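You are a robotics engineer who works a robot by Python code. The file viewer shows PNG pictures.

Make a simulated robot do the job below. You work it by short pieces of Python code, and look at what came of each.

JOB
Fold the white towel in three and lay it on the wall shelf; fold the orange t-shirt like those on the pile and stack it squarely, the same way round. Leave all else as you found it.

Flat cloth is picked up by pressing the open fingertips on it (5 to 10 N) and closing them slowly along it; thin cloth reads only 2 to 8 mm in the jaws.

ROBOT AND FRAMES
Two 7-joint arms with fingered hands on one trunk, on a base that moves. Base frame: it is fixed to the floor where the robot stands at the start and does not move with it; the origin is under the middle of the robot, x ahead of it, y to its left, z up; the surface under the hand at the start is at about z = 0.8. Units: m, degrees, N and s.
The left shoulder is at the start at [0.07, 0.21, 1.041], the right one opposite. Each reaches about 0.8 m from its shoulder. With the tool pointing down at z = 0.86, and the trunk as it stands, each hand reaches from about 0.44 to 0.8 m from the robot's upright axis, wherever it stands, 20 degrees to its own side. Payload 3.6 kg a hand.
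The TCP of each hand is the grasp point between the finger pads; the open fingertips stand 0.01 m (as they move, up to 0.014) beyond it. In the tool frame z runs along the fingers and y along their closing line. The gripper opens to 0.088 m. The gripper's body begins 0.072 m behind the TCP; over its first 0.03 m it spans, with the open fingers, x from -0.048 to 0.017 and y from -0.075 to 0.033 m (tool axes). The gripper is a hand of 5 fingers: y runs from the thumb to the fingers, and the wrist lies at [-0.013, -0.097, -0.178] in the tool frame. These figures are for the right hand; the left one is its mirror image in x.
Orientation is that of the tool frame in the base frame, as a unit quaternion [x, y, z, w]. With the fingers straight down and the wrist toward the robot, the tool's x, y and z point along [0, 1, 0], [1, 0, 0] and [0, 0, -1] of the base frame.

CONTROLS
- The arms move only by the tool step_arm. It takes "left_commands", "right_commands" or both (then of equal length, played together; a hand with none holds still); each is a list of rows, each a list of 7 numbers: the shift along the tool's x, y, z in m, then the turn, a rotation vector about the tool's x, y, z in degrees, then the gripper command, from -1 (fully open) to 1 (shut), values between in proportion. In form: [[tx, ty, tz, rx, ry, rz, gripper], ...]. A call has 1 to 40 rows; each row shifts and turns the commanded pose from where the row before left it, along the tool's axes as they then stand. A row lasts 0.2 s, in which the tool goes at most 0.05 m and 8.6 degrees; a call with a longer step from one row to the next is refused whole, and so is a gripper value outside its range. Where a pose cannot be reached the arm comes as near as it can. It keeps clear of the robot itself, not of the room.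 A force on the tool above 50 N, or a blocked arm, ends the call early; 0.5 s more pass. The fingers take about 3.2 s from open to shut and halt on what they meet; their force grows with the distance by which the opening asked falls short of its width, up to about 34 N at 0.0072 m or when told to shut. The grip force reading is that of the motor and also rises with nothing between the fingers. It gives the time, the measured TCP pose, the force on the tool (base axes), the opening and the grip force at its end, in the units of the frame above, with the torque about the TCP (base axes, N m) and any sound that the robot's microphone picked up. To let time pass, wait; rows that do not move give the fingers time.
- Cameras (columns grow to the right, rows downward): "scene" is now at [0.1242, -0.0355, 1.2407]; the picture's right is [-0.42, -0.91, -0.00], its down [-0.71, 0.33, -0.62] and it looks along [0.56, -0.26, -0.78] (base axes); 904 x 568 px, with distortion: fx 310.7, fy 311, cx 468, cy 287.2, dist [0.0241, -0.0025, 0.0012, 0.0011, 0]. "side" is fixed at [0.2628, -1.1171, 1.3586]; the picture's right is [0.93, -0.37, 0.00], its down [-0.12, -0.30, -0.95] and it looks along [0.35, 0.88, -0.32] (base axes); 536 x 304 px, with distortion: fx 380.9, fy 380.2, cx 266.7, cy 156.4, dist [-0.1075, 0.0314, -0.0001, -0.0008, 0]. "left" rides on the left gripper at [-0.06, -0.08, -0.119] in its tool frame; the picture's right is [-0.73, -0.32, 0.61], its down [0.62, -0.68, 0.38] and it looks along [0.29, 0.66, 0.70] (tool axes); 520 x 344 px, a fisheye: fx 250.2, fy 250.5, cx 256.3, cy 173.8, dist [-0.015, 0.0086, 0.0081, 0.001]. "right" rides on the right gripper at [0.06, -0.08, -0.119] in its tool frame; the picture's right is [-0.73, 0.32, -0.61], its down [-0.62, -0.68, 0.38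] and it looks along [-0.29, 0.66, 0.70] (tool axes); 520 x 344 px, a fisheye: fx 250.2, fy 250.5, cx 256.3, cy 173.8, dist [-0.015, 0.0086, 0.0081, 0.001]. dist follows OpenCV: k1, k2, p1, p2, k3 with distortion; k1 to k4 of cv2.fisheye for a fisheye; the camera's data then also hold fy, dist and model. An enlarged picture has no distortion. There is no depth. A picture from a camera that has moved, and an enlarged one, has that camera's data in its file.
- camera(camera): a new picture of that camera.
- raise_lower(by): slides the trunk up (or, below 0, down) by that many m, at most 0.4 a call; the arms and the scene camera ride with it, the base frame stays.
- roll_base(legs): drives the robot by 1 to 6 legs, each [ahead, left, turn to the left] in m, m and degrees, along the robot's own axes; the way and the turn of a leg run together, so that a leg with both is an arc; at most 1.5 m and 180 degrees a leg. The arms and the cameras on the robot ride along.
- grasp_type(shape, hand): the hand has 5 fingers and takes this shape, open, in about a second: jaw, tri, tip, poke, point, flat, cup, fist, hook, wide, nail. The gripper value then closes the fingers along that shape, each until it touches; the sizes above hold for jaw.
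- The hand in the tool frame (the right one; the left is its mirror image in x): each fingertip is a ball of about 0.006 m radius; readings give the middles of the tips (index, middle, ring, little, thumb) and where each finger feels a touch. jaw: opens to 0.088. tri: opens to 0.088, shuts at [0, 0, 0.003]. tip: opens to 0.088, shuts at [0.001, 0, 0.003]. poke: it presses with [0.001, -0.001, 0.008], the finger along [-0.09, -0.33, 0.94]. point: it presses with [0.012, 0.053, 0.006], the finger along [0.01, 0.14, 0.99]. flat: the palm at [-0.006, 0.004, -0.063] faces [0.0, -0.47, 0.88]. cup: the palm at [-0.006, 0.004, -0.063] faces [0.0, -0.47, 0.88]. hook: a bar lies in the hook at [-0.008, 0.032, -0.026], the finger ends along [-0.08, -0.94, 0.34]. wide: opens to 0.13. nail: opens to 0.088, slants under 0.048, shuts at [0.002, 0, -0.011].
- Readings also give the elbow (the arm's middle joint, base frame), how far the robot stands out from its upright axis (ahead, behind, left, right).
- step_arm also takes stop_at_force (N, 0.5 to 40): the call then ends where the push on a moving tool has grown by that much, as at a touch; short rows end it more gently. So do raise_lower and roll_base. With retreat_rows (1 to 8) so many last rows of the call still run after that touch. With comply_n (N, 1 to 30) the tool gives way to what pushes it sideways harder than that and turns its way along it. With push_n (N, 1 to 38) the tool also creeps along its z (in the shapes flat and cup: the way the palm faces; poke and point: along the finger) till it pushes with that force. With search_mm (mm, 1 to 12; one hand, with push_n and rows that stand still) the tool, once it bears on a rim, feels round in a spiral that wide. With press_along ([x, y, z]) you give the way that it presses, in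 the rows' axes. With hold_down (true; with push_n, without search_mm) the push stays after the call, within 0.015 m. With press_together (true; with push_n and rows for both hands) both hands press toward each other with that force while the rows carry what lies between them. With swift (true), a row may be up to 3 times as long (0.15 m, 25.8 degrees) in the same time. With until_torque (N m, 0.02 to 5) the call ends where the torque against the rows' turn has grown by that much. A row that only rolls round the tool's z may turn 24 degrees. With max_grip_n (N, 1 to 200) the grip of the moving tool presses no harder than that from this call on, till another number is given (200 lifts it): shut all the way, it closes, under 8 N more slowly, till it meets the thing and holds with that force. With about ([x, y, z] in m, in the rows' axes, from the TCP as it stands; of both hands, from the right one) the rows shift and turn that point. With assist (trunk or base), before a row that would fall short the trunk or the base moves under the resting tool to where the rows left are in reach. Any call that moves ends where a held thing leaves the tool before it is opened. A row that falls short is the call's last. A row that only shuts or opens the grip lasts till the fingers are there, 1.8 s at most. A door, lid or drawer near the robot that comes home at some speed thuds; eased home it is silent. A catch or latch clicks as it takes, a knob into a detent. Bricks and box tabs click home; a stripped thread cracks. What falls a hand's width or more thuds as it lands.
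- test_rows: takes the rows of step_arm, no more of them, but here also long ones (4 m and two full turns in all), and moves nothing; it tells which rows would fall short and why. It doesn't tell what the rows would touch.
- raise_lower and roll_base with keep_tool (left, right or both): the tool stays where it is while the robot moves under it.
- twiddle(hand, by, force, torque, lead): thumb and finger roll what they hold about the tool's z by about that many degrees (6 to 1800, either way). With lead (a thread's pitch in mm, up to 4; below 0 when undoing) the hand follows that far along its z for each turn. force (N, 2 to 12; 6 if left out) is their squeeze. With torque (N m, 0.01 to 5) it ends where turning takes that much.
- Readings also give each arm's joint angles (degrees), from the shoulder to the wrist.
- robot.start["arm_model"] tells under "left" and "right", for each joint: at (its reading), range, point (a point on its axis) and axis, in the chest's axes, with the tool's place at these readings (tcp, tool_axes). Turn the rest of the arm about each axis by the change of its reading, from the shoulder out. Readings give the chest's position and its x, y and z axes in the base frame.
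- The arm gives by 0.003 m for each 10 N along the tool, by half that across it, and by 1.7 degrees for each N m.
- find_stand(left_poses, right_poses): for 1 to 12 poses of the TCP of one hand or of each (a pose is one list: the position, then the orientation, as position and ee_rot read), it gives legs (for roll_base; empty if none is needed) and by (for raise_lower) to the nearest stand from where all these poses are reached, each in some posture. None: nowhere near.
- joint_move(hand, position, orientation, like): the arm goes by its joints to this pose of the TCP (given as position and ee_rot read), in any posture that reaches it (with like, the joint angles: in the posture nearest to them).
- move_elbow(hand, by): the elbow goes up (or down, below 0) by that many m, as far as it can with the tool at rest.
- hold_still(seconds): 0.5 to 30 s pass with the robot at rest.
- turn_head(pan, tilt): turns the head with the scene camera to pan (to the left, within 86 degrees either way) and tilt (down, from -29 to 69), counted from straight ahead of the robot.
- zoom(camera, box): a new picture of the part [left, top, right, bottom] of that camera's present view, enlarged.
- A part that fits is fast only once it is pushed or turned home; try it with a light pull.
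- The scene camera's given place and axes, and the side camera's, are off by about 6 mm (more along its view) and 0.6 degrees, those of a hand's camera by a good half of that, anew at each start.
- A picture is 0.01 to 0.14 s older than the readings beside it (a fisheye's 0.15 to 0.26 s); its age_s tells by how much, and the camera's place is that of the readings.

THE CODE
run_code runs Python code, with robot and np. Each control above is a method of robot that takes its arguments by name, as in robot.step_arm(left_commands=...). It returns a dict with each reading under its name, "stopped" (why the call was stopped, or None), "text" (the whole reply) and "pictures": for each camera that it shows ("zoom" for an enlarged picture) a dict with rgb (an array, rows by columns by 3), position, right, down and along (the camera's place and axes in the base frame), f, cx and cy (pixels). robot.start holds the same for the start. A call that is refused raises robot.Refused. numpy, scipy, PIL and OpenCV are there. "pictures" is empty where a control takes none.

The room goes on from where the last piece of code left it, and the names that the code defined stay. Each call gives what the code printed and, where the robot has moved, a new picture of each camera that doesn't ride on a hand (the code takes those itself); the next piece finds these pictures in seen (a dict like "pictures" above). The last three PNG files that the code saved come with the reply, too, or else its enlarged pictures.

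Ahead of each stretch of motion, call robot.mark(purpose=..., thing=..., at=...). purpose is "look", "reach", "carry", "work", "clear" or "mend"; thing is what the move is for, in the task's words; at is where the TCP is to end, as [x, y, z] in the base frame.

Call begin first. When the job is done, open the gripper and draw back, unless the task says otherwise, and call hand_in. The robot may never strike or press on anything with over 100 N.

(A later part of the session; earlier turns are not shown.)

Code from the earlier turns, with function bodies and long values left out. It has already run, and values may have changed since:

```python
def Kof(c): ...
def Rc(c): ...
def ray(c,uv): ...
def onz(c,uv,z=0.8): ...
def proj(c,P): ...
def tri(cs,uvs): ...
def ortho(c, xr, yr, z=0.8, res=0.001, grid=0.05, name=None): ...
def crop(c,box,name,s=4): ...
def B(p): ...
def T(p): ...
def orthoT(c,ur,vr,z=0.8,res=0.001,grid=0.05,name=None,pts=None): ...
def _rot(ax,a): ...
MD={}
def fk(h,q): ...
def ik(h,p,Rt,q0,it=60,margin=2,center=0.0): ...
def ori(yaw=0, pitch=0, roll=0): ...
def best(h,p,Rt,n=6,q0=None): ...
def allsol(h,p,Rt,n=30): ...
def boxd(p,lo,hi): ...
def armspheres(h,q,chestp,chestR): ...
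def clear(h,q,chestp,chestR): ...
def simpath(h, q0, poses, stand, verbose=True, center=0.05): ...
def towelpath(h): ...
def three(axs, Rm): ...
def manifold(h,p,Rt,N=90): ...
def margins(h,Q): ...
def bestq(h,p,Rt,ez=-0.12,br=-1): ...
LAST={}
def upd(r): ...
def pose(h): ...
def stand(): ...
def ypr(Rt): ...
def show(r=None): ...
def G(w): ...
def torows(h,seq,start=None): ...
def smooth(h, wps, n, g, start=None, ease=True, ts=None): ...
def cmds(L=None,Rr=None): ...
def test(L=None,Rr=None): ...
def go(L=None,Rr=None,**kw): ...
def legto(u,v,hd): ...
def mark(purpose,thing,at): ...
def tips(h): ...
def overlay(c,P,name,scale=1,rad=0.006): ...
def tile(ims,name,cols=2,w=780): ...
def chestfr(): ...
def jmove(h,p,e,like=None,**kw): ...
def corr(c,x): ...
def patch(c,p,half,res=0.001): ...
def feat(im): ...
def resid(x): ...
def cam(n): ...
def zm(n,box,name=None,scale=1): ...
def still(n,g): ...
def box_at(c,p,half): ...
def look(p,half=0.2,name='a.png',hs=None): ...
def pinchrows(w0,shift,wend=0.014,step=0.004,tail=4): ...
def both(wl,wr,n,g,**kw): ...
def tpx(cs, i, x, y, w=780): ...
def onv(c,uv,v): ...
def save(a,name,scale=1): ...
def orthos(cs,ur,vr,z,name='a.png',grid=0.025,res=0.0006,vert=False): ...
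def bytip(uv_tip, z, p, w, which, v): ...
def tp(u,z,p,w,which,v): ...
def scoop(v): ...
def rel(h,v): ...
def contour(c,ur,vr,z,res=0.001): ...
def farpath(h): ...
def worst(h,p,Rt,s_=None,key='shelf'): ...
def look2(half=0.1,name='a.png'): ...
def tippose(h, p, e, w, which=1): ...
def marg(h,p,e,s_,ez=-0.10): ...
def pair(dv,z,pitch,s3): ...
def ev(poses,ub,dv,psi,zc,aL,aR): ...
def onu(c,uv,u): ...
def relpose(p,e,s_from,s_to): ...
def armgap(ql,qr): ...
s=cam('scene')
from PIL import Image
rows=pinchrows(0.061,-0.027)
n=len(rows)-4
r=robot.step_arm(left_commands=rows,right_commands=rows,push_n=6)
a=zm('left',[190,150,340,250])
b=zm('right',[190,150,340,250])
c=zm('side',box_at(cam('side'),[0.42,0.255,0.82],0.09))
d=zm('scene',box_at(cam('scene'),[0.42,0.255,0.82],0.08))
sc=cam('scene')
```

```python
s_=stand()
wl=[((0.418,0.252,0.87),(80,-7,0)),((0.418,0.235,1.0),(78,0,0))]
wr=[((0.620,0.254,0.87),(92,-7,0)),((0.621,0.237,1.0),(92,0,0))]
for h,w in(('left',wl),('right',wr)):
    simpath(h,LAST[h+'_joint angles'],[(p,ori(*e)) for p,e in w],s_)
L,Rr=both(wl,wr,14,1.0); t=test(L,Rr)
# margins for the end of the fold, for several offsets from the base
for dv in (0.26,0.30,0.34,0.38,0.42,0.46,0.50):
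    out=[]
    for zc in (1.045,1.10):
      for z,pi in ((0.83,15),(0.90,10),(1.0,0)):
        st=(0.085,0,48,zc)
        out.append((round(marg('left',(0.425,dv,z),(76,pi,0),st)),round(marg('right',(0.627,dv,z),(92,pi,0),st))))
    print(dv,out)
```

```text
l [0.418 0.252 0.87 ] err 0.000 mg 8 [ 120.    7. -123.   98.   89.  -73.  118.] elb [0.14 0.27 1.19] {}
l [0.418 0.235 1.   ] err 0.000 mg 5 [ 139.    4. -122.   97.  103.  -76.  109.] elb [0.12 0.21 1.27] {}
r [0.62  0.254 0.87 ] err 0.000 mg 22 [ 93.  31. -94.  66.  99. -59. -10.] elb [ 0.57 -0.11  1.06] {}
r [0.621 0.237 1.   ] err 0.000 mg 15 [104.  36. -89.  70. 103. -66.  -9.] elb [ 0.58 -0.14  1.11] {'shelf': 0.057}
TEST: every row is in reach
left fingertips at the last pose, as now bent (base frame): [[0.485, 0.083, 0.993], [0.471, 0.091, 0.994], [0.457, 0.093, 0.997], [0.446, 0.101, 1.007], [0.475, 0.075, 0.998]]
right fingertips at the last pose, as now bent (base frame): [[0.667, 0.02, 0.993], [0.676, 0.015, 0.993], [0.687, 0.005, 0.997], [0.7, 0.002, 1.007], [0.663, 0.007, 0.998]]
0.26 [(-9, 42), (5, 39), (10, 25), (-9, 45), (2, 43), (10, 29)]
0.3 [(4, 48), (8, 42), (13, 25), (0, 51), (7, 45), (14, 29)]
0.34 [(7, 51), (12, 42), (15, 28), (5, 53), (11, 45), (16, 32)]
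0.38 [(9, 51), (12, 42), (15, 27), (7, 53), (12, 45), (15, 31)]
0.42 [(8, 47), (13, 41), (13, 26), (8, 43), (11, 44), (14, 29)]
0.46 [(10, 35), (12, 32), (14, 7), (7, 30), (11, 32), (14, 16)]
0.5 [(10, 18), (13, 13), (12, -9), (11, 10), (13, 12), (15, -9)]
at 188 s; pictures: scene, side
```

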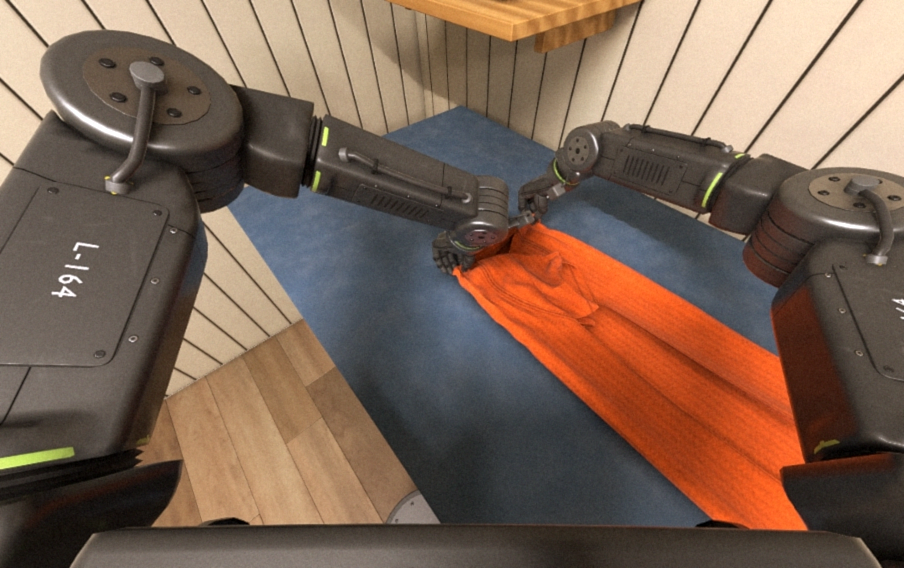

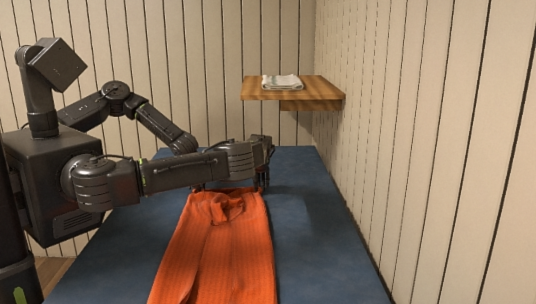

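```python
mark('work','orange t-shirt: fold in half, shoulders over to the hem',[0.425,-0.26,0.82])
L,Rr=both([((0.418,0.251,0.885),(78,-6,0))],[((0.620,0.253,0.885),(92,-6,0))],6,1.0)
go(L,Rr)
cs=look([0.52,0.22,0.85],0.24)
```

```text
| left joints allow a turn about the tool's z of: [150.0, -50.0]
  | right joints allow a turn about the tool's z of: [100.0, -40.0]
l [0.4179 0.2517 0.8818] ypr [78.1 -6.4 -0.1] F [ 0.9 -0.3 -0.4] w 0.0046 gf 21.1 q [ 120    9 -121   99   88  -74  116] elb [0.14 0.27 1.19]
r [0.6201 0.2532 0.8816] ypr [92.1 -6.4  0.2] F [ 0.  -0.4 -0.7] w 0.0052 gf 21.9 q [  99   32 -101   68  105  -57  -10] elb [ 0.57 -0.11  1.08]
stand [ 0.088 -0.135 48.2    1.045] t 190.6
at 191 s; pictures: scene, side, a.png
```

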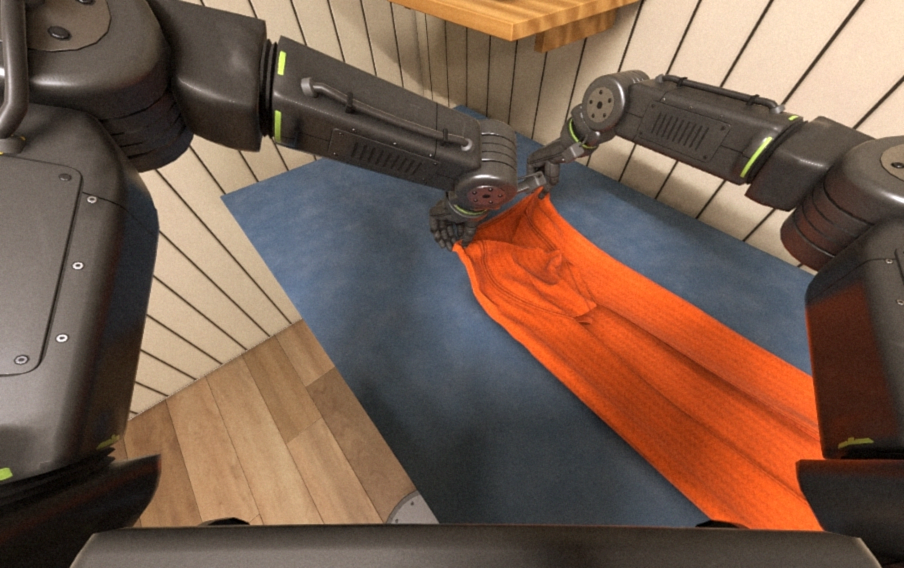

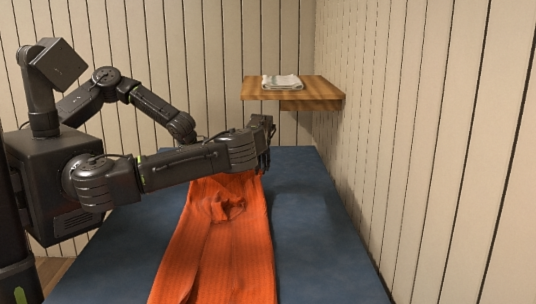

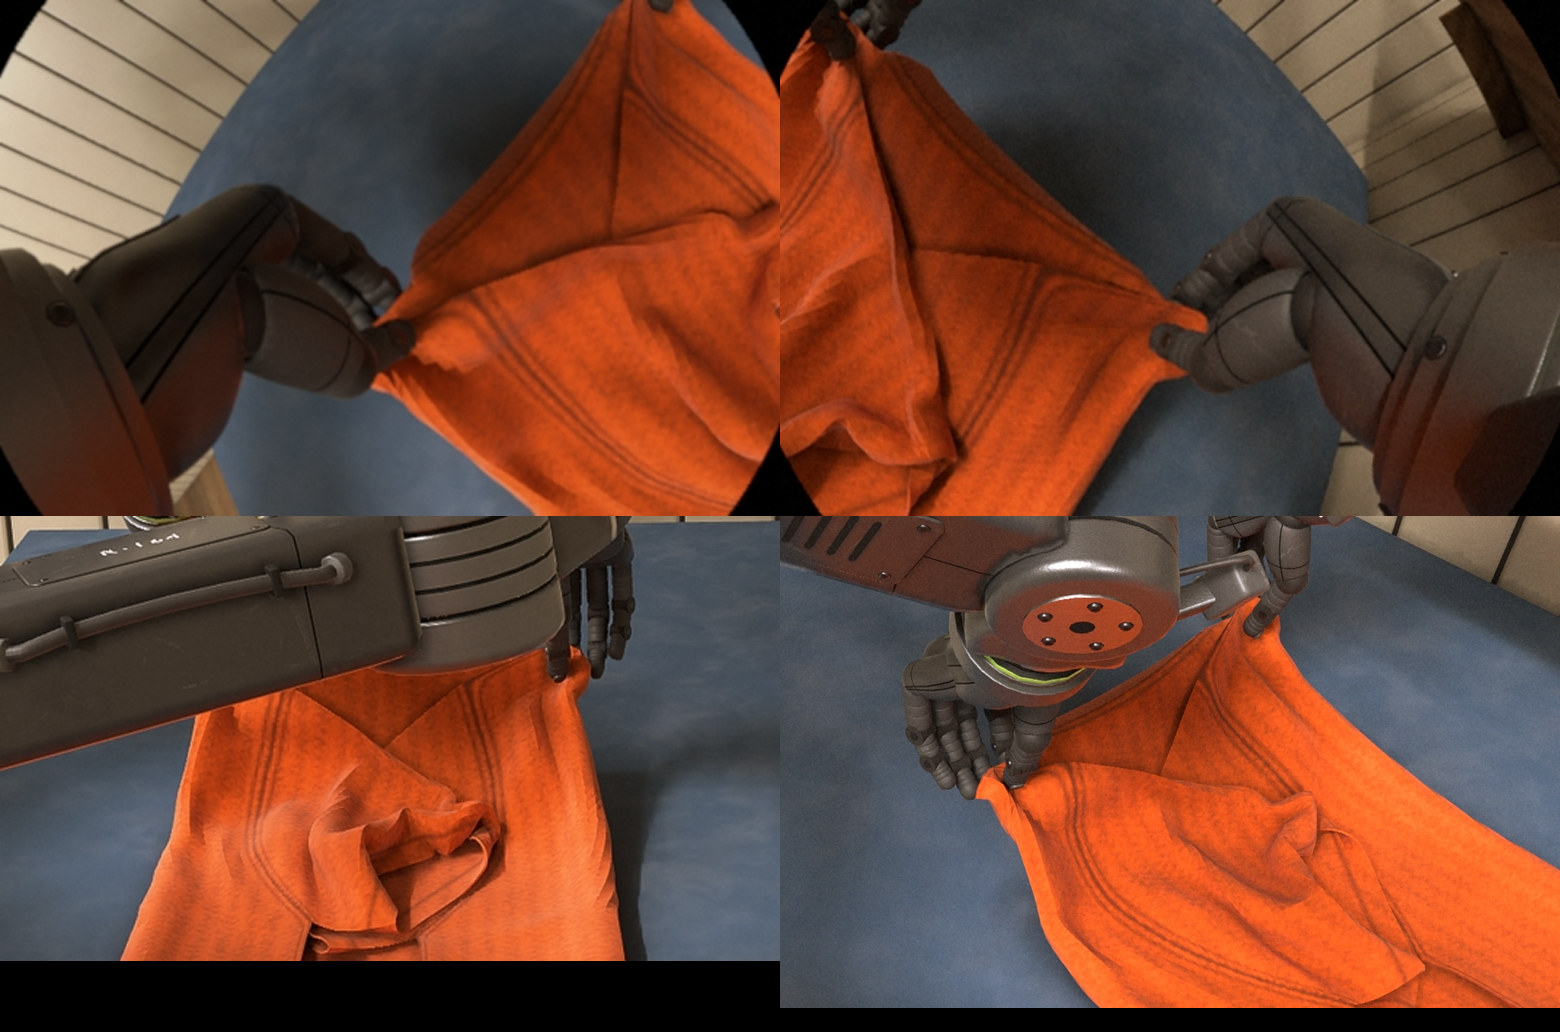

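```python
L,Rr=both([((0.418,0.238,1.0),(76,0,0))],[((0.621,0.240,1.0),(92,0,0))],7,1.0)
t=test(L,Rr)
if 'every row is in reach' in t['text']:
    go(L,Rr)
    cs=look([0.52,0.15,0.9],0.3)
    sc=cam('scene'); 
    orthos([sc,zm('side',[100,150,400,304])],(0.3,0.75),(-0.45,0.40),0.806,'b.png',grid=0.05,res=0.0007,vert=True)
```

```text
TEST: every row is in reach
left fingertips at the last pose, as now bent (base frame): [[0.485, 0.085, 0.996], [0.472, 0.092, 0.996], [0.457, 0.095, 0.999], [0.447, 0.102, 1.01], [0.475, 0.076, 1.001]]
right fingertips at the last pose, as now bent (base frame): [[0.668, 0.022, 0.996], [0.676, 0.016, 0.996], [0.688, 0.006, 0.999], [0.7, 0.003, 1.01], [0.663, 0.009, 1.001]]
  | left joints allow a turn about the tool's z of: [150.0, -30.0]
  | right joints allow a turn about the tool's z of: [100.0, -30.0]
l [0.4179 0.2374 0.9998] ypr [76.  -0.3  0. ] F [ 0.9 -0.1 -1. ] w 0.0044 gf 22.0 q [ 140    5 -122   98  102  -74  107] elb [0.11 0.21 1.27]
r [0.6197 0.241  1.    ] ypr [92.1 -0.2 -0.1] F [-0.7 -0.5 -0.7] w 0.0028 gf 22.0 q [108  36 -96  71 108 -63  -9] elb [ 0.57 -0.14  1.13]
stand [ 0.088 -0.136 48.2    1.045] t 193.5
at 194 s; pictures: scene, side, a.png, b.png
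```

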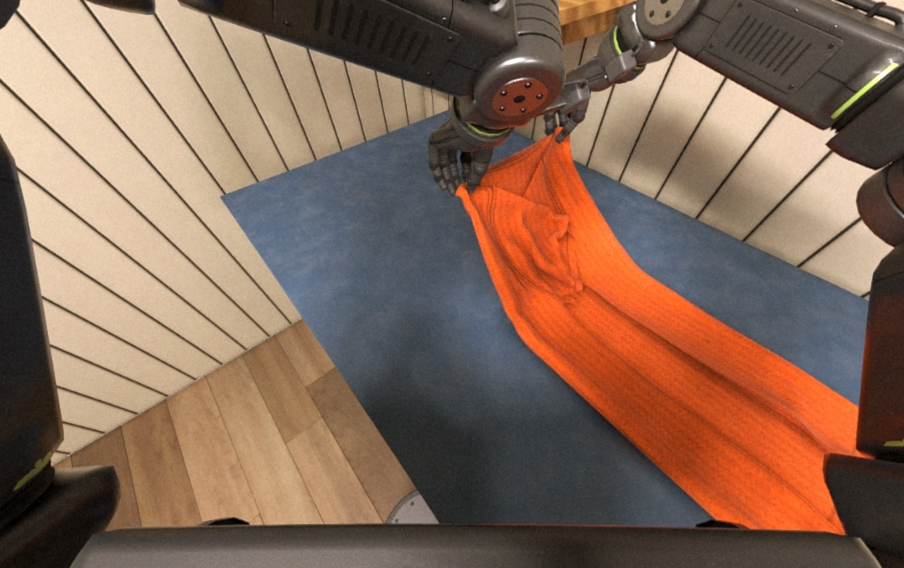

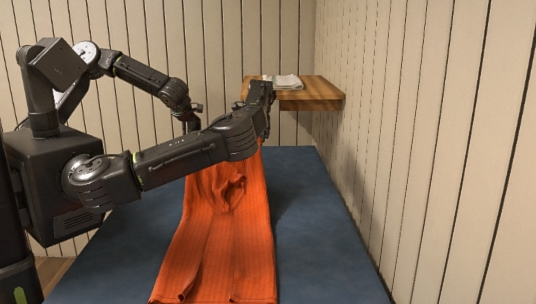

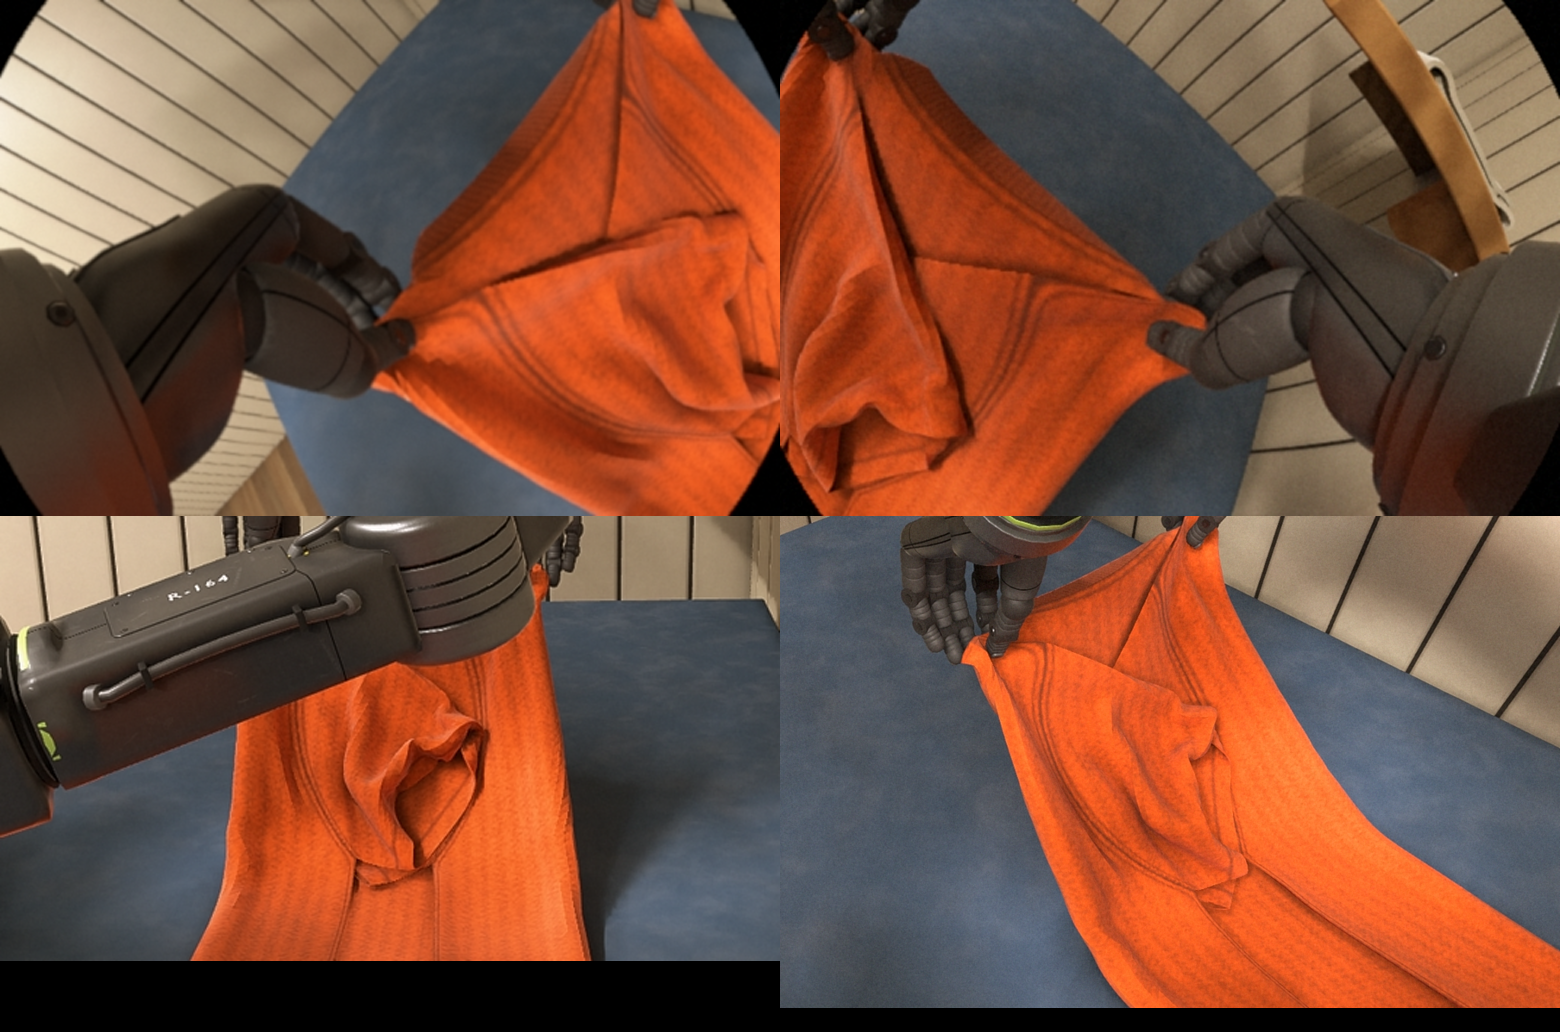

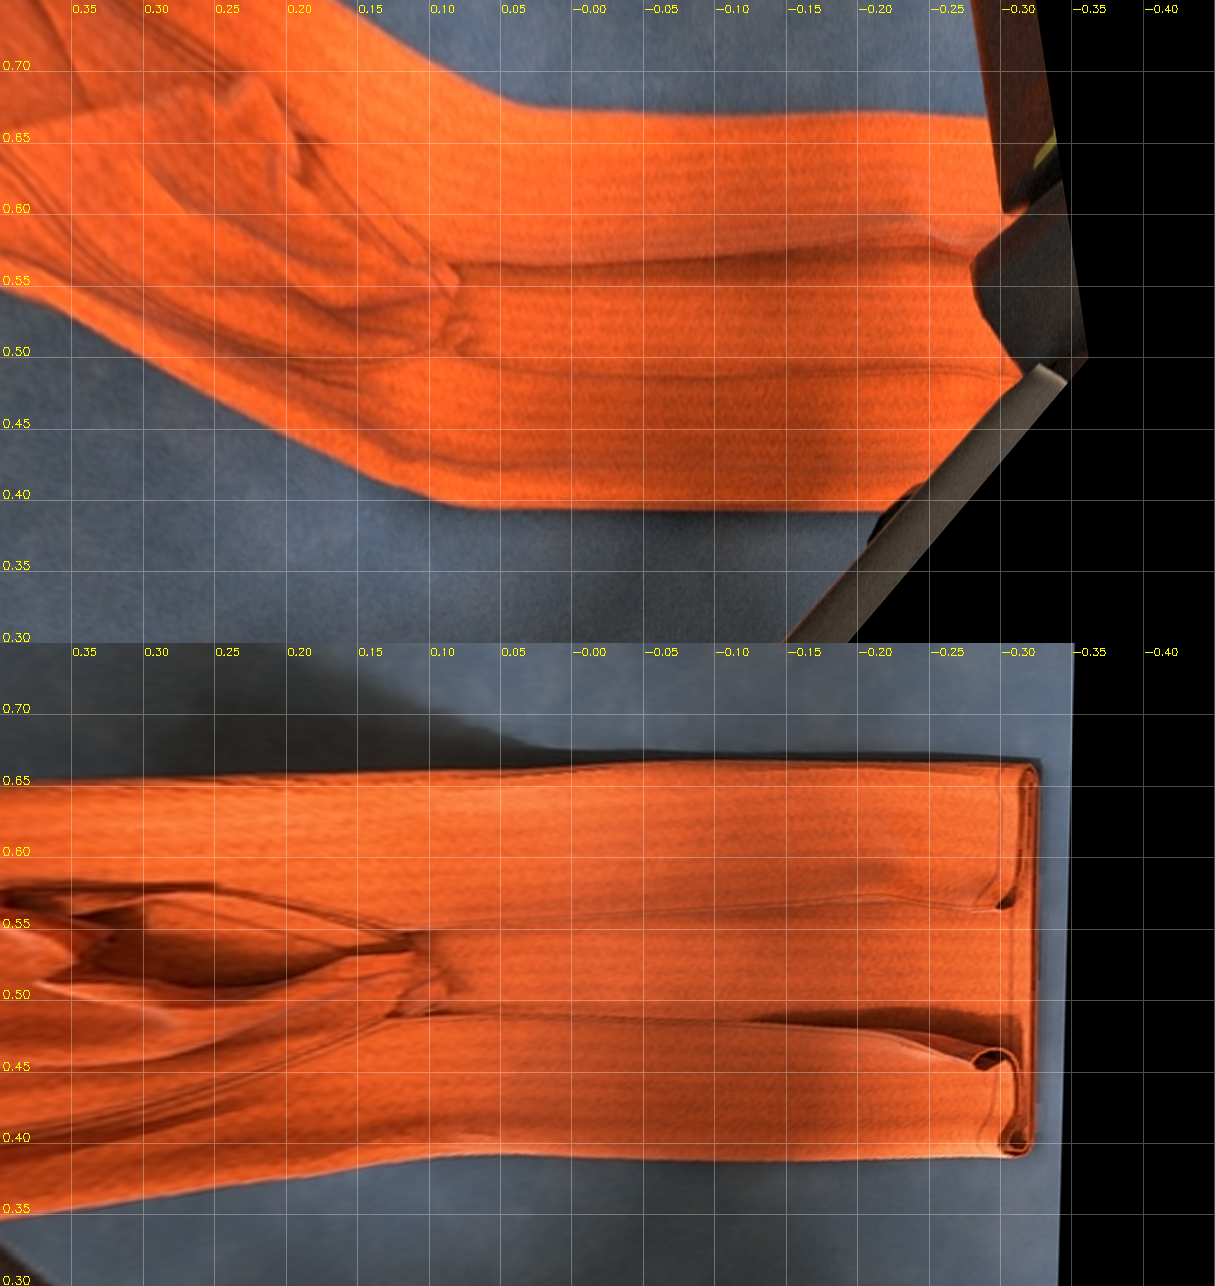

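```python
import itertools,time
t0=time.time()
res=[]
for ub,vb,hd in itertools.product((-0.04,0.02,0.08),(-0.56,-0.62,-0.68),(30,45,60)):
    st=(ub,vb,hd,1.045)
    dleg=np.hypot(0.183-ub,-0.953-vb)
    ml=[marg('left',(0.43,-0.30,0.815),(yw,18,0),st) for yw in (76,)]
    mr=marg('right',(0.63,-0.30,0.815),(92,18,0),st)
    print(st,'leg %.2f'%dleg,np.round(ml),round(mr))
print(time.time()-t0)
```

```text
(-0.04, -0.56, 30, 1.045) leg 0.45 [2.] 6
(-0.04, -0.56, 45, 1.045) leg 0.45 [-9] 35
(-0.04, -0.56, 60, 1.045) leg 0.45 [-9] 37
(-0.04, -0.62, 30, 1.045) leg 0.40 [4.] -9
(-0.04, -0.62, 45, 1.045) leg 0.40 [-9] 24
(-0.04, -0.62, 60, 1.045) leg 0.40 [-9] 38
(-0.04, -0.68, 30, 1.045) leg 0.35 [5.] -9
(-0.04, -0.68, 45, 1.045) leg 0.35 [4.] -9
(-0.04, -0.68, 60, 1.045) leg 0.35 [-9] 31
(0.02, -0.56, 30, 1.045) leg 0.43 [2.] 39
(0.02, -0.56, 45, 1.045) leg 0.43 [-9] 45
(0.02, -0.56, 60, 1.045) leg 0.43 [-9] 48
(0.02, -0.62, 30, 1.045) leg 0.37 [4.] 23
(0.02, -0.62, 45, 1.045) leg 0.37 [1.] 45
(0.02, -0.62, 60, 1.045) leg 0.37 [-9] 49
(0.02, -0.68, 30, 1.045) leg 0.32 [3.] -9
(0.02, -0.68, 45, 1.045) leg 0.32 [7.] 33
(0.02, -0.68, 60, 1.045) leg 0.32 [-9] 49
(0.08, -0.56, 30, 1.045) leg 0.41 [3.] 51
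(0.08, -0.56, 45, 1.045) leg 0.41 [-9] 47
(0.08, -0.56, 60, 1.045) leg 0.41 [-9] 36
(0.08, -0.62, 30, 1.045) leg 0.35 [3.] 46
(0.08, -0.62, 45, 1.045) leg 0.35 [2.] 54
(0.08, -0.62, 60, 1.045) leg 0.35 [-9] 43
(0.08, -0.68, 30, 1.045) leg 0.29 [1.] 28
(0.08, -0.68, 45, 1.045) leg 0.29 [6.] 52
(0.08, -0.68, 60, 1.045) leg 0.29 [2.] 52
0.06013131141662598
at 194 s; pictures: none, as the robot has not moved
```

```python
for ub,vb,hd,zc in itertools.product((0.02,0.08),(-0.58,-0.63),(30,38,46),(1.0,1.045)):
    st=(ub,vb,hd,zc)
    dleg=np.hypot(0.183-ub,-0.953-vb)
    ml=[marg('left',(0.43,-0.30,0.815),(yw,pi,0),st) for yw in (76,65,55) for pi in (8,18)]
    mr=marg('right',(0.63,-0.30,0.815),(92,18,0),st)
    print(st,'leg %.2f'%dleg,np.round(ml),round(mr))
print(MD['left']['rng'])
```

```text
(0.02, -0.58, 30, 1.0) leg 0.41 [ 9.  7. 12.  8. 12.  8.] 37
(0.02, -0.58, 30, 1.045) leg 0.41 [ 8.  3.  9.  6. 11.  8.] 35
(0.02, -0.58, 38, 1.0) leg 0.41 [ 7.  3. 12.  6. 15. 10.] 42
(0.02, -0.58, 38, 1.045) leg 0.41 [ 7.  0. 10.  5. 15.  9.] 43
(0.02, -0.58, 46, 1.0) leg 0.41 [ 4. -9.  7.  3. 12.  8.] 43
(0.02, -0.58, 46, 1.045) leg 0.41 [ 2. -9.  7.  2. 11.  5.] 45
(0.02, -0.63, 30, 1.0) leg 0.36 [ 9.  5. 10.  6. 11.  7.] 23
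(0.02, -0.63, 30, 1.045) leg 0.36 [ 6.  3.  9.  5. 11.  6.] 19
(0.02, -0.63, 38, 1.0) leg 0.36 [ 9.  6. 12.  9. 14. 11.] 38
(0.02, -0.63, 38, 1.045) leg 0.36 [10.  6. 12.  8. 14.  9.] 35
(0.02, -0.63, 46, 1.0) leg 0.36 [ 7.  3. 13.  7. 16. 12.] 43
(0.02, -0.63, 46, 1.045) leg 0.36 [ 8.  1. 11.  6. 16. 11.] 45
(0.08, -0.58, 30, 1.0) leg 0.39 [10.  8. 11.  8. 11.  9.] 47
(0.08, -0.58, 30, 1.045) leg 0.39 [ 8.  5.  8.  6. 10.  5.] 50
(0.08, -0.58, 38, 1.0) leg 0.39 [11.  3. 13.  8. 15. 12.] 49
(0.08, -0.58, 38, 1.045) leg 0.39 [ 9.  3. 12.  5. 13.  8.] 54
(0.08, -0.58, 46, 1.0) leg 0.39 [ 7. -9. 10.  5. 15.  9.] 46
(0.08, -0.58, 46, 1.045) leg 0.39 [ 5. -9. 10.  3. 13.  6.] 48
(0.08, -0.63, 30, 1.0) leg 0.34 [8. 5. 9. 4. 9. 5.] 46
(0.08, -0.63, 30, 1.045) leg 0.34 [6. 2. 6. 3. 8. 3.] 43
(0.08, -0.63, 38, 1.0) leg 0.34 [10.  7. 11.  9. 13. 10.] 50
(0.08, -0.63, 38, 1.045) leg 0.34 [ 9.  6. 11.  6. 11.  6.] 53
(0.08, -0.63, 46, 1.0) leg 0.34 [11.  6. 15.  9. 17. 13.] 50
(0.08, -0.63, 46, 1.045) leg 0.34 [10.  3. 13.  8. 14. 10.] 54
[[ -66.  170.]
 [ -23.  147.]
 [-147.  147.]
 [  24.  144.]
 [-164.  164.]
 [ -81.   81.]
 [-172.  172.]]
at 194 s; pictures: none, as the robot has not moved
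```

```python
s_=stand(); lg=legto(0.088,-0.41,s_[2]); print(lg)
r=robot.roll_base(legs=[lg]); show(r)
cs=look([0.52,-0.05,0.88],0.3)
sc=cam('scene')
orthos([sc,zm('side',[100,150,400,304])],(0.3,0.75),(-0.45,0.25),0.806,'b.png',grid=0.05,res=0.0007,vert=True)
```

```text
[-0.20236221980638236, -0.18791575384675205, 3.552713678800501e-15]
l [ 0.4209 -0.0469  0.9996] ypr [76.1 -0.3  0. ] F [ 1.1 -0.1 -1.1] w 0.0046 gf 21.9 q [ 140    5 -122   98  102  -74  107] elb [ 0.11 -0.07  1.27]
r [ 0.6227 -0.0433  0.9994] ypr [92.4 -0.2 -0.1] F [-0.2  0.  -0.5] w 0.0028 gf 21.6 q [108  36 -96  71 108 -63  -9] elb [ 0.58 -0.42  1.12]
stand [ 0.091 -0.421 48.6    1.045] t 196.1
at 196 s; pictures: scene, side, a.png, b.png
```

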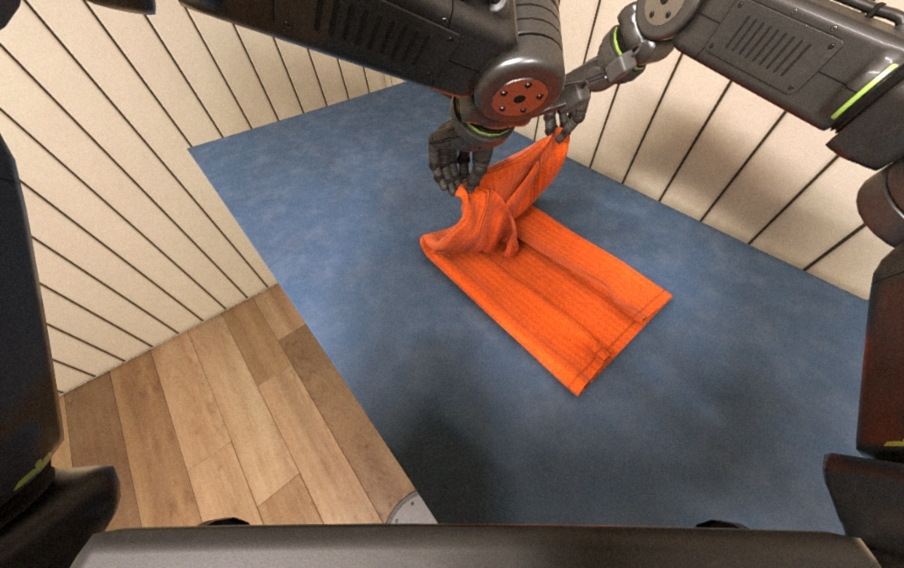

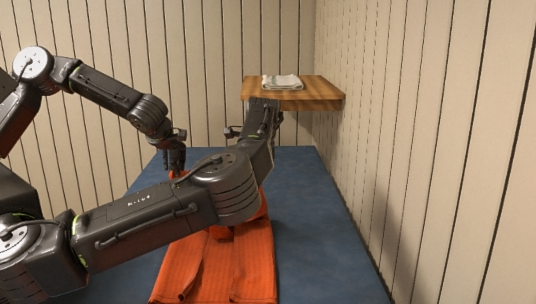

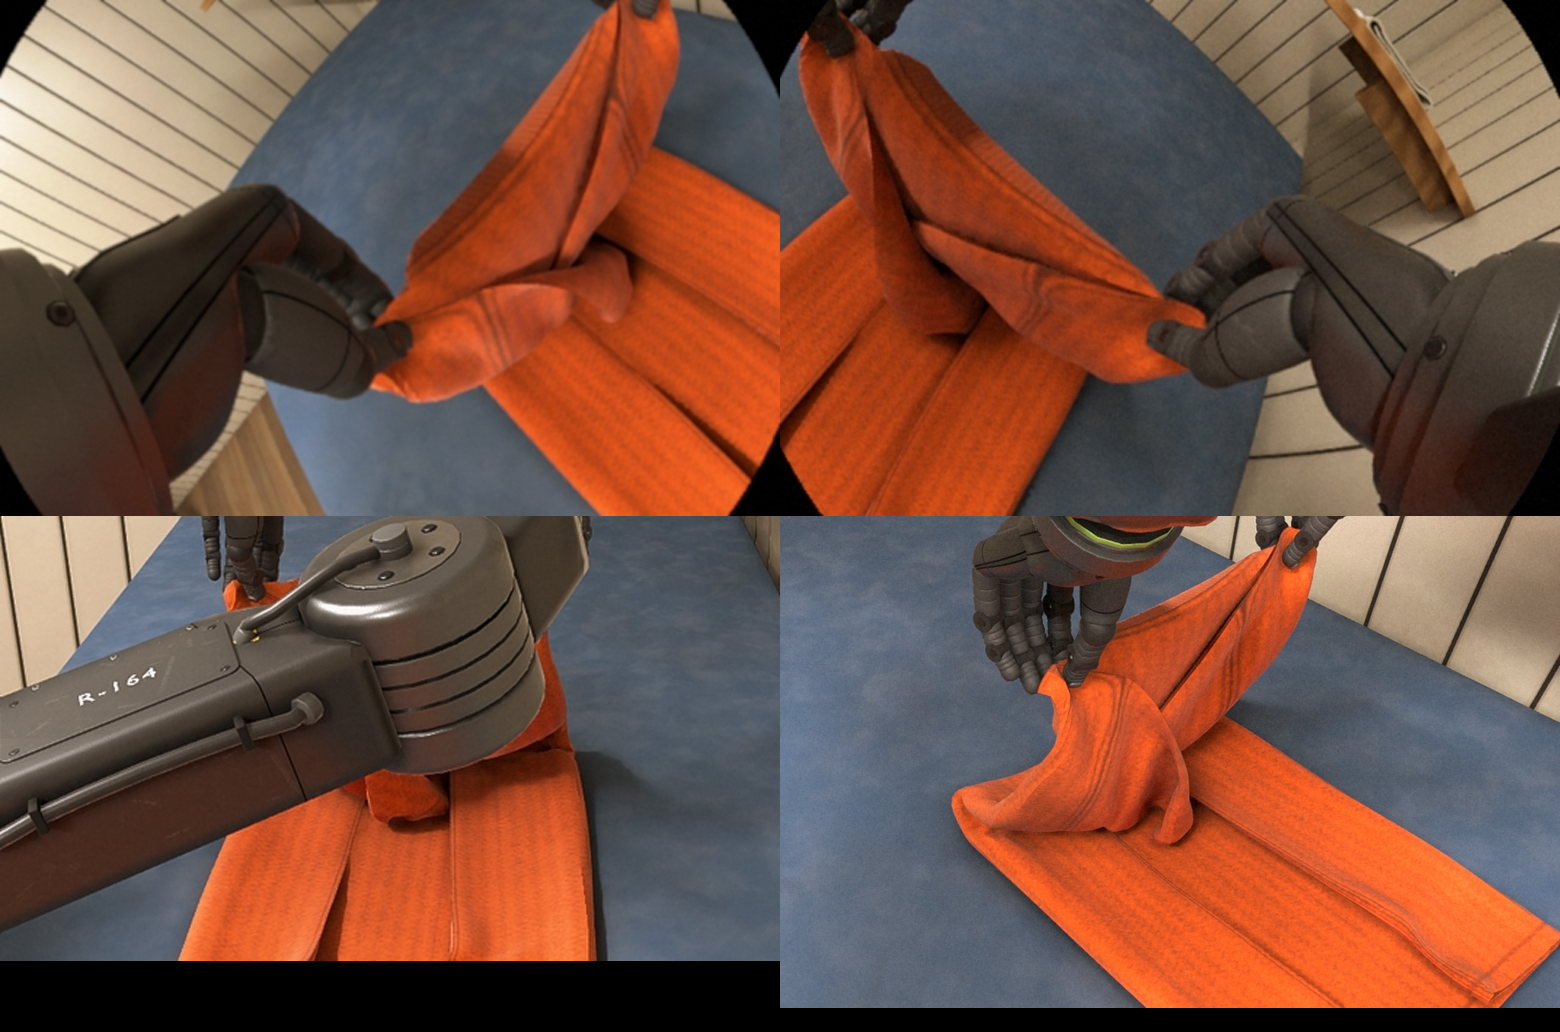

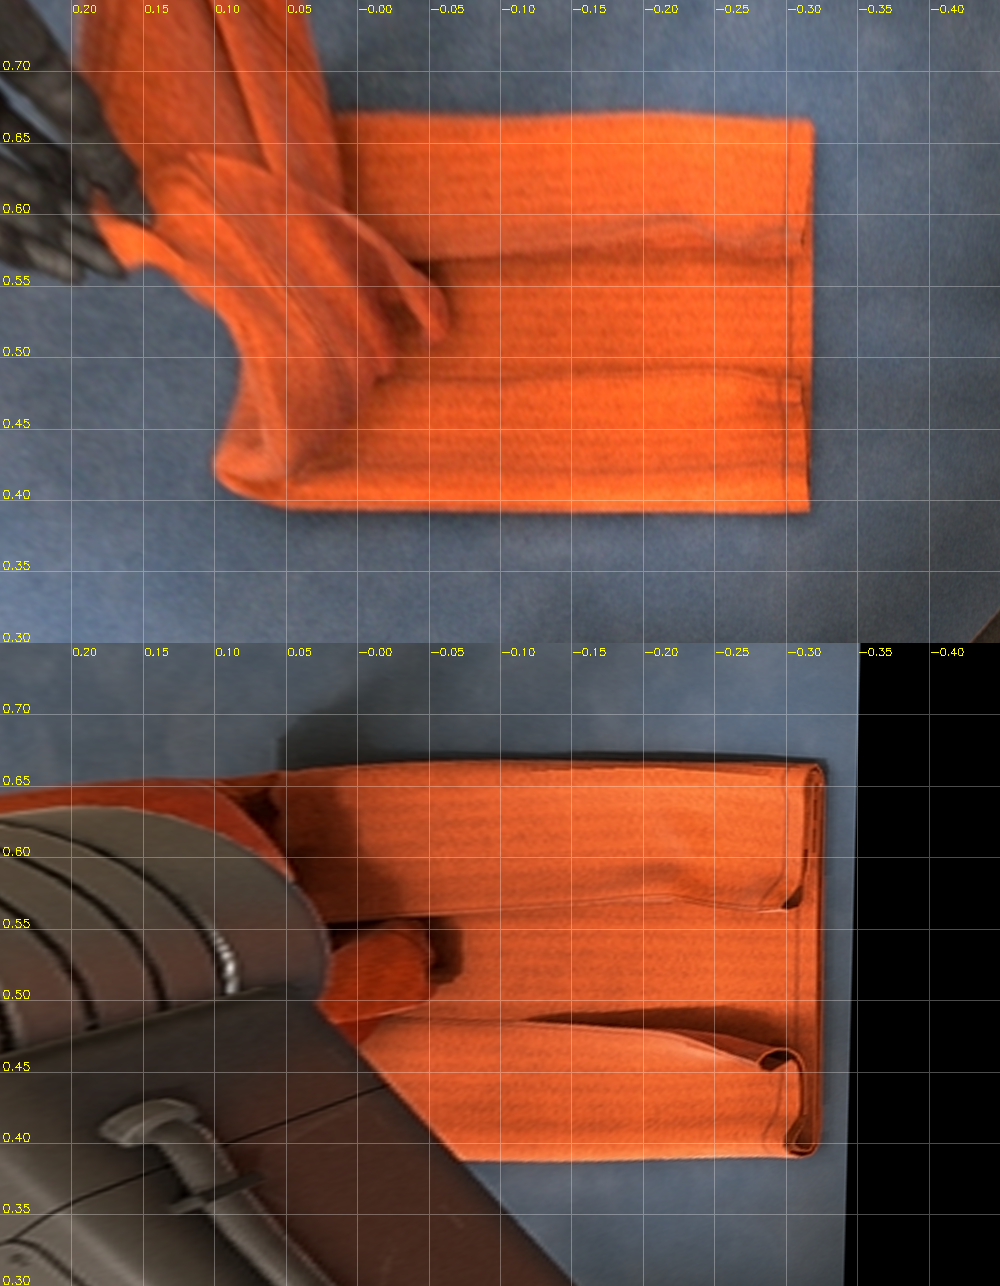

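```python
for st in ((0.085,-0.59,46,1.045),(0.085,-0.58,44,1.045),(0.085,-0.59,48.6,1.045)):
    print(st)
    wl=[((0.425,-0.15,1.0),(76,0,0)),((0.427,-0.24,0.925),(72,6,0)),((0.43,-0.295,0.825),(66,12,0))]
    wr=[((0.627,-0.146,1.0),(92,0,0)),((0.629,-0.238,0.925),(92,6,0)),((0.632,-0.295,0.825),(92,12,0))]
    for h,w in(('left',wl),('right',wr)):
        simpath(h,LAST[h+'_joint angles'],[(p,ori(*e)) for p,e in w],st)
```

```text
(0.085, -0.59, 46, 1.045)
l [ 0.425 -0.15   1.   ] err 0.000 mg 6 [ 134.   12. -125.   92.   97.  -75.  100.] elb [ 0.11 -0.2   1.25] {}
l [ 0.427 -0.24   0.925] err 0.000 mg 8 [ 133.    1. -125.  106.   88.  -73.  123.] elb [ 0.15 -0.24  1.24] {}
l [ 0.43  -0.295  0.825] err 0.000 mg 5 [ 122.  -11. -128.  110.   72.  -76.  143.] elb [ 0.22 -0.26  1.19] {'table': 0.063}
r [ 0.627 -0.146  1.   ] err 0.000 mg 12 [102.  13. -86.  36. 106. -69. -23.] elb [ 0.52 -0.5   1.11] {}
r [ 0.629 -0.238  0.925] err 0.000 mg 26 [ 91.  42. -83.  80.  96. -55. -10.] elb [ 0.59 -0.64  1.05] {}
r [ 0.632 -0.295  0.825] err 0.000 mg 40 [ 72.  55. -76.  93.  90. -41. -14.] elb [ 0.58 -0.71  0.99] {'table': 0.063}
(0.085, -0.58, 44, 1.045)
l [ 0.425 -0.15   1.   ] err 0.000 mg 6 [ 136.   14. -126.   95.   97.  -75.  102.] elb [ 0.11 -0.19  1.25] {}
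l [ 0.427 -0.24   0.925] err 0.000 mg 8 [ 135.    2. -126.  108.   89.  -73.  126.] elb [ 0.16 -0.23  1.25] {}
l [ 0.43  -0.295  0.825] err 0.000 mg 5 [ 123.  -11. -128.  111.   73.  -76.  145.] elb [ 0.23 -0.26  1.19] {'table': 0.063}
r [ 0.627 -0.146  1.   ] err 0.000 mg 12 [102.  11. -85.  36. 106. -69. -23.] elb [ 0.52 -0.5   1.11] {}
r [ 0.629 -0.238  0.925] err 0.000 mg 26 [ 91.  41. -83.  80.  97. -55. -10.] elb [ 0.58 -0.64  1.05] {}
r [ 0.632 -0.295  0.825] err 0.000 mg 40 [ 72.  53. -76.  93.  91. -41. -15.] elb [ 0.58 -0.71  0.99] {'table': 0.063}
(0.085, -0.59, 48.6, 1.045)
l [ 0.425 -0.15   1.   ] err 0.000 mg 6 [ 133.    9. -123.   89.   97.  -75.   98.] elb [ 0.11 -0.21  1.24] {}
l [ 0.427 -0.24   0.925] err 0.000 mg 9 [ 132.   -1. -123.  104.   88.  -72.  122.] elb [ 0.15 -0.24  1.24] {}
l [ 0.43  -0.295  0.825] err 0.000 mg 5 [ 121.  -13. -126.  108.   71.  -76.  141.] elb [ 0.21 -0.26  1.18] {'table': 0.063}
r [ 0.627 -0.146  1.   ] err 0.000 mg 13 [102.  19. -88.  43. 106. -68. -20.] elb [ 0.53 -0.51  1.11] {}
r [ 0.629 -0.238  0.925] err 0.000 mg 27 [ 91.  47. -84.  83.  96. -54.  -8.] elb [ 0.59 -0.64  1.06] {}
r [ 0.632 -0.295  0.825] err 0.000 mg 41 [ 71.  59. -77.  95.  90. -40. -13.] elb [ 0.59 -0.71  0.99] {'table': 0.063}
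at 196 s; pictures: none, as the robot has not moved
```

```python
s_=stand(); lg=legto(0.090,-0.517,s_[2]); print(lg)
r=robot.roll_base(legs=[lg]); show(r)
lg=legto(0.083,-0.595,47.0); print(lg)
r=robot.roll_base(legs=[lg],keep_tool='both'); show(r)
cs=look([0.52,-0.12,0.88],0.3)
sc=cam('scene')
orthos([sc,zm('side',[100,150,400,304])],(0.3,0.75),(-0.45,0.25),0.806,'b.png',grid=0.05,res=0.0007,vert=True)
```

```text
[-0.06999080620546833, -0.06216056739460506, 0.0]
l [ 0.4211 -0.1425  1.    ] ypr [76.2 -0.3  0. ] F [ 1.1 -0.3 -0.4] w 0.0046 gf 22.4 q [ 140    5 -122   98  102  -74  107] elb [ 0.11 -0.17  1.27]
r [ 0.6227 -0.1385  0.9999] ypr [92.4 -0.2 -0.1] F [-0.4  0.1 -0.6] w 0.003 gf 21.8 q [108  36 -96  71 108 -63  -9] elb [ 0.58 -0.52  1.13]
stand [ 0.092 -0.516 48.6    1.045] t 198.2
[-0.06011923100989672, -0.04947169728859728, -1.6000000000000014]
l [ 0.4202 -0.1412  1.    ] ypr [76.2 -0.2 -0.2] F [ 0.9 -0.4 -1.1] w 0.0046 gf 22.5 q [ 137   12 -128   92   99  -72   98] elb [ 0.1  -0.21  1.26]
r [ 0.622  -0.1363  1.    ] ypr [92.4  0.1 -0.3] F [-1.  -0.3 -0.7] w 0.003 gf 21.7 q [104  12 -91  36 110 -67 -22] elb [ 0.52 -0.5   1.12]
stand [ 0.088 -0.593 47.     1.045] t 200.7
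at 201 s; pictures: scene, side, a.png, b.png
```

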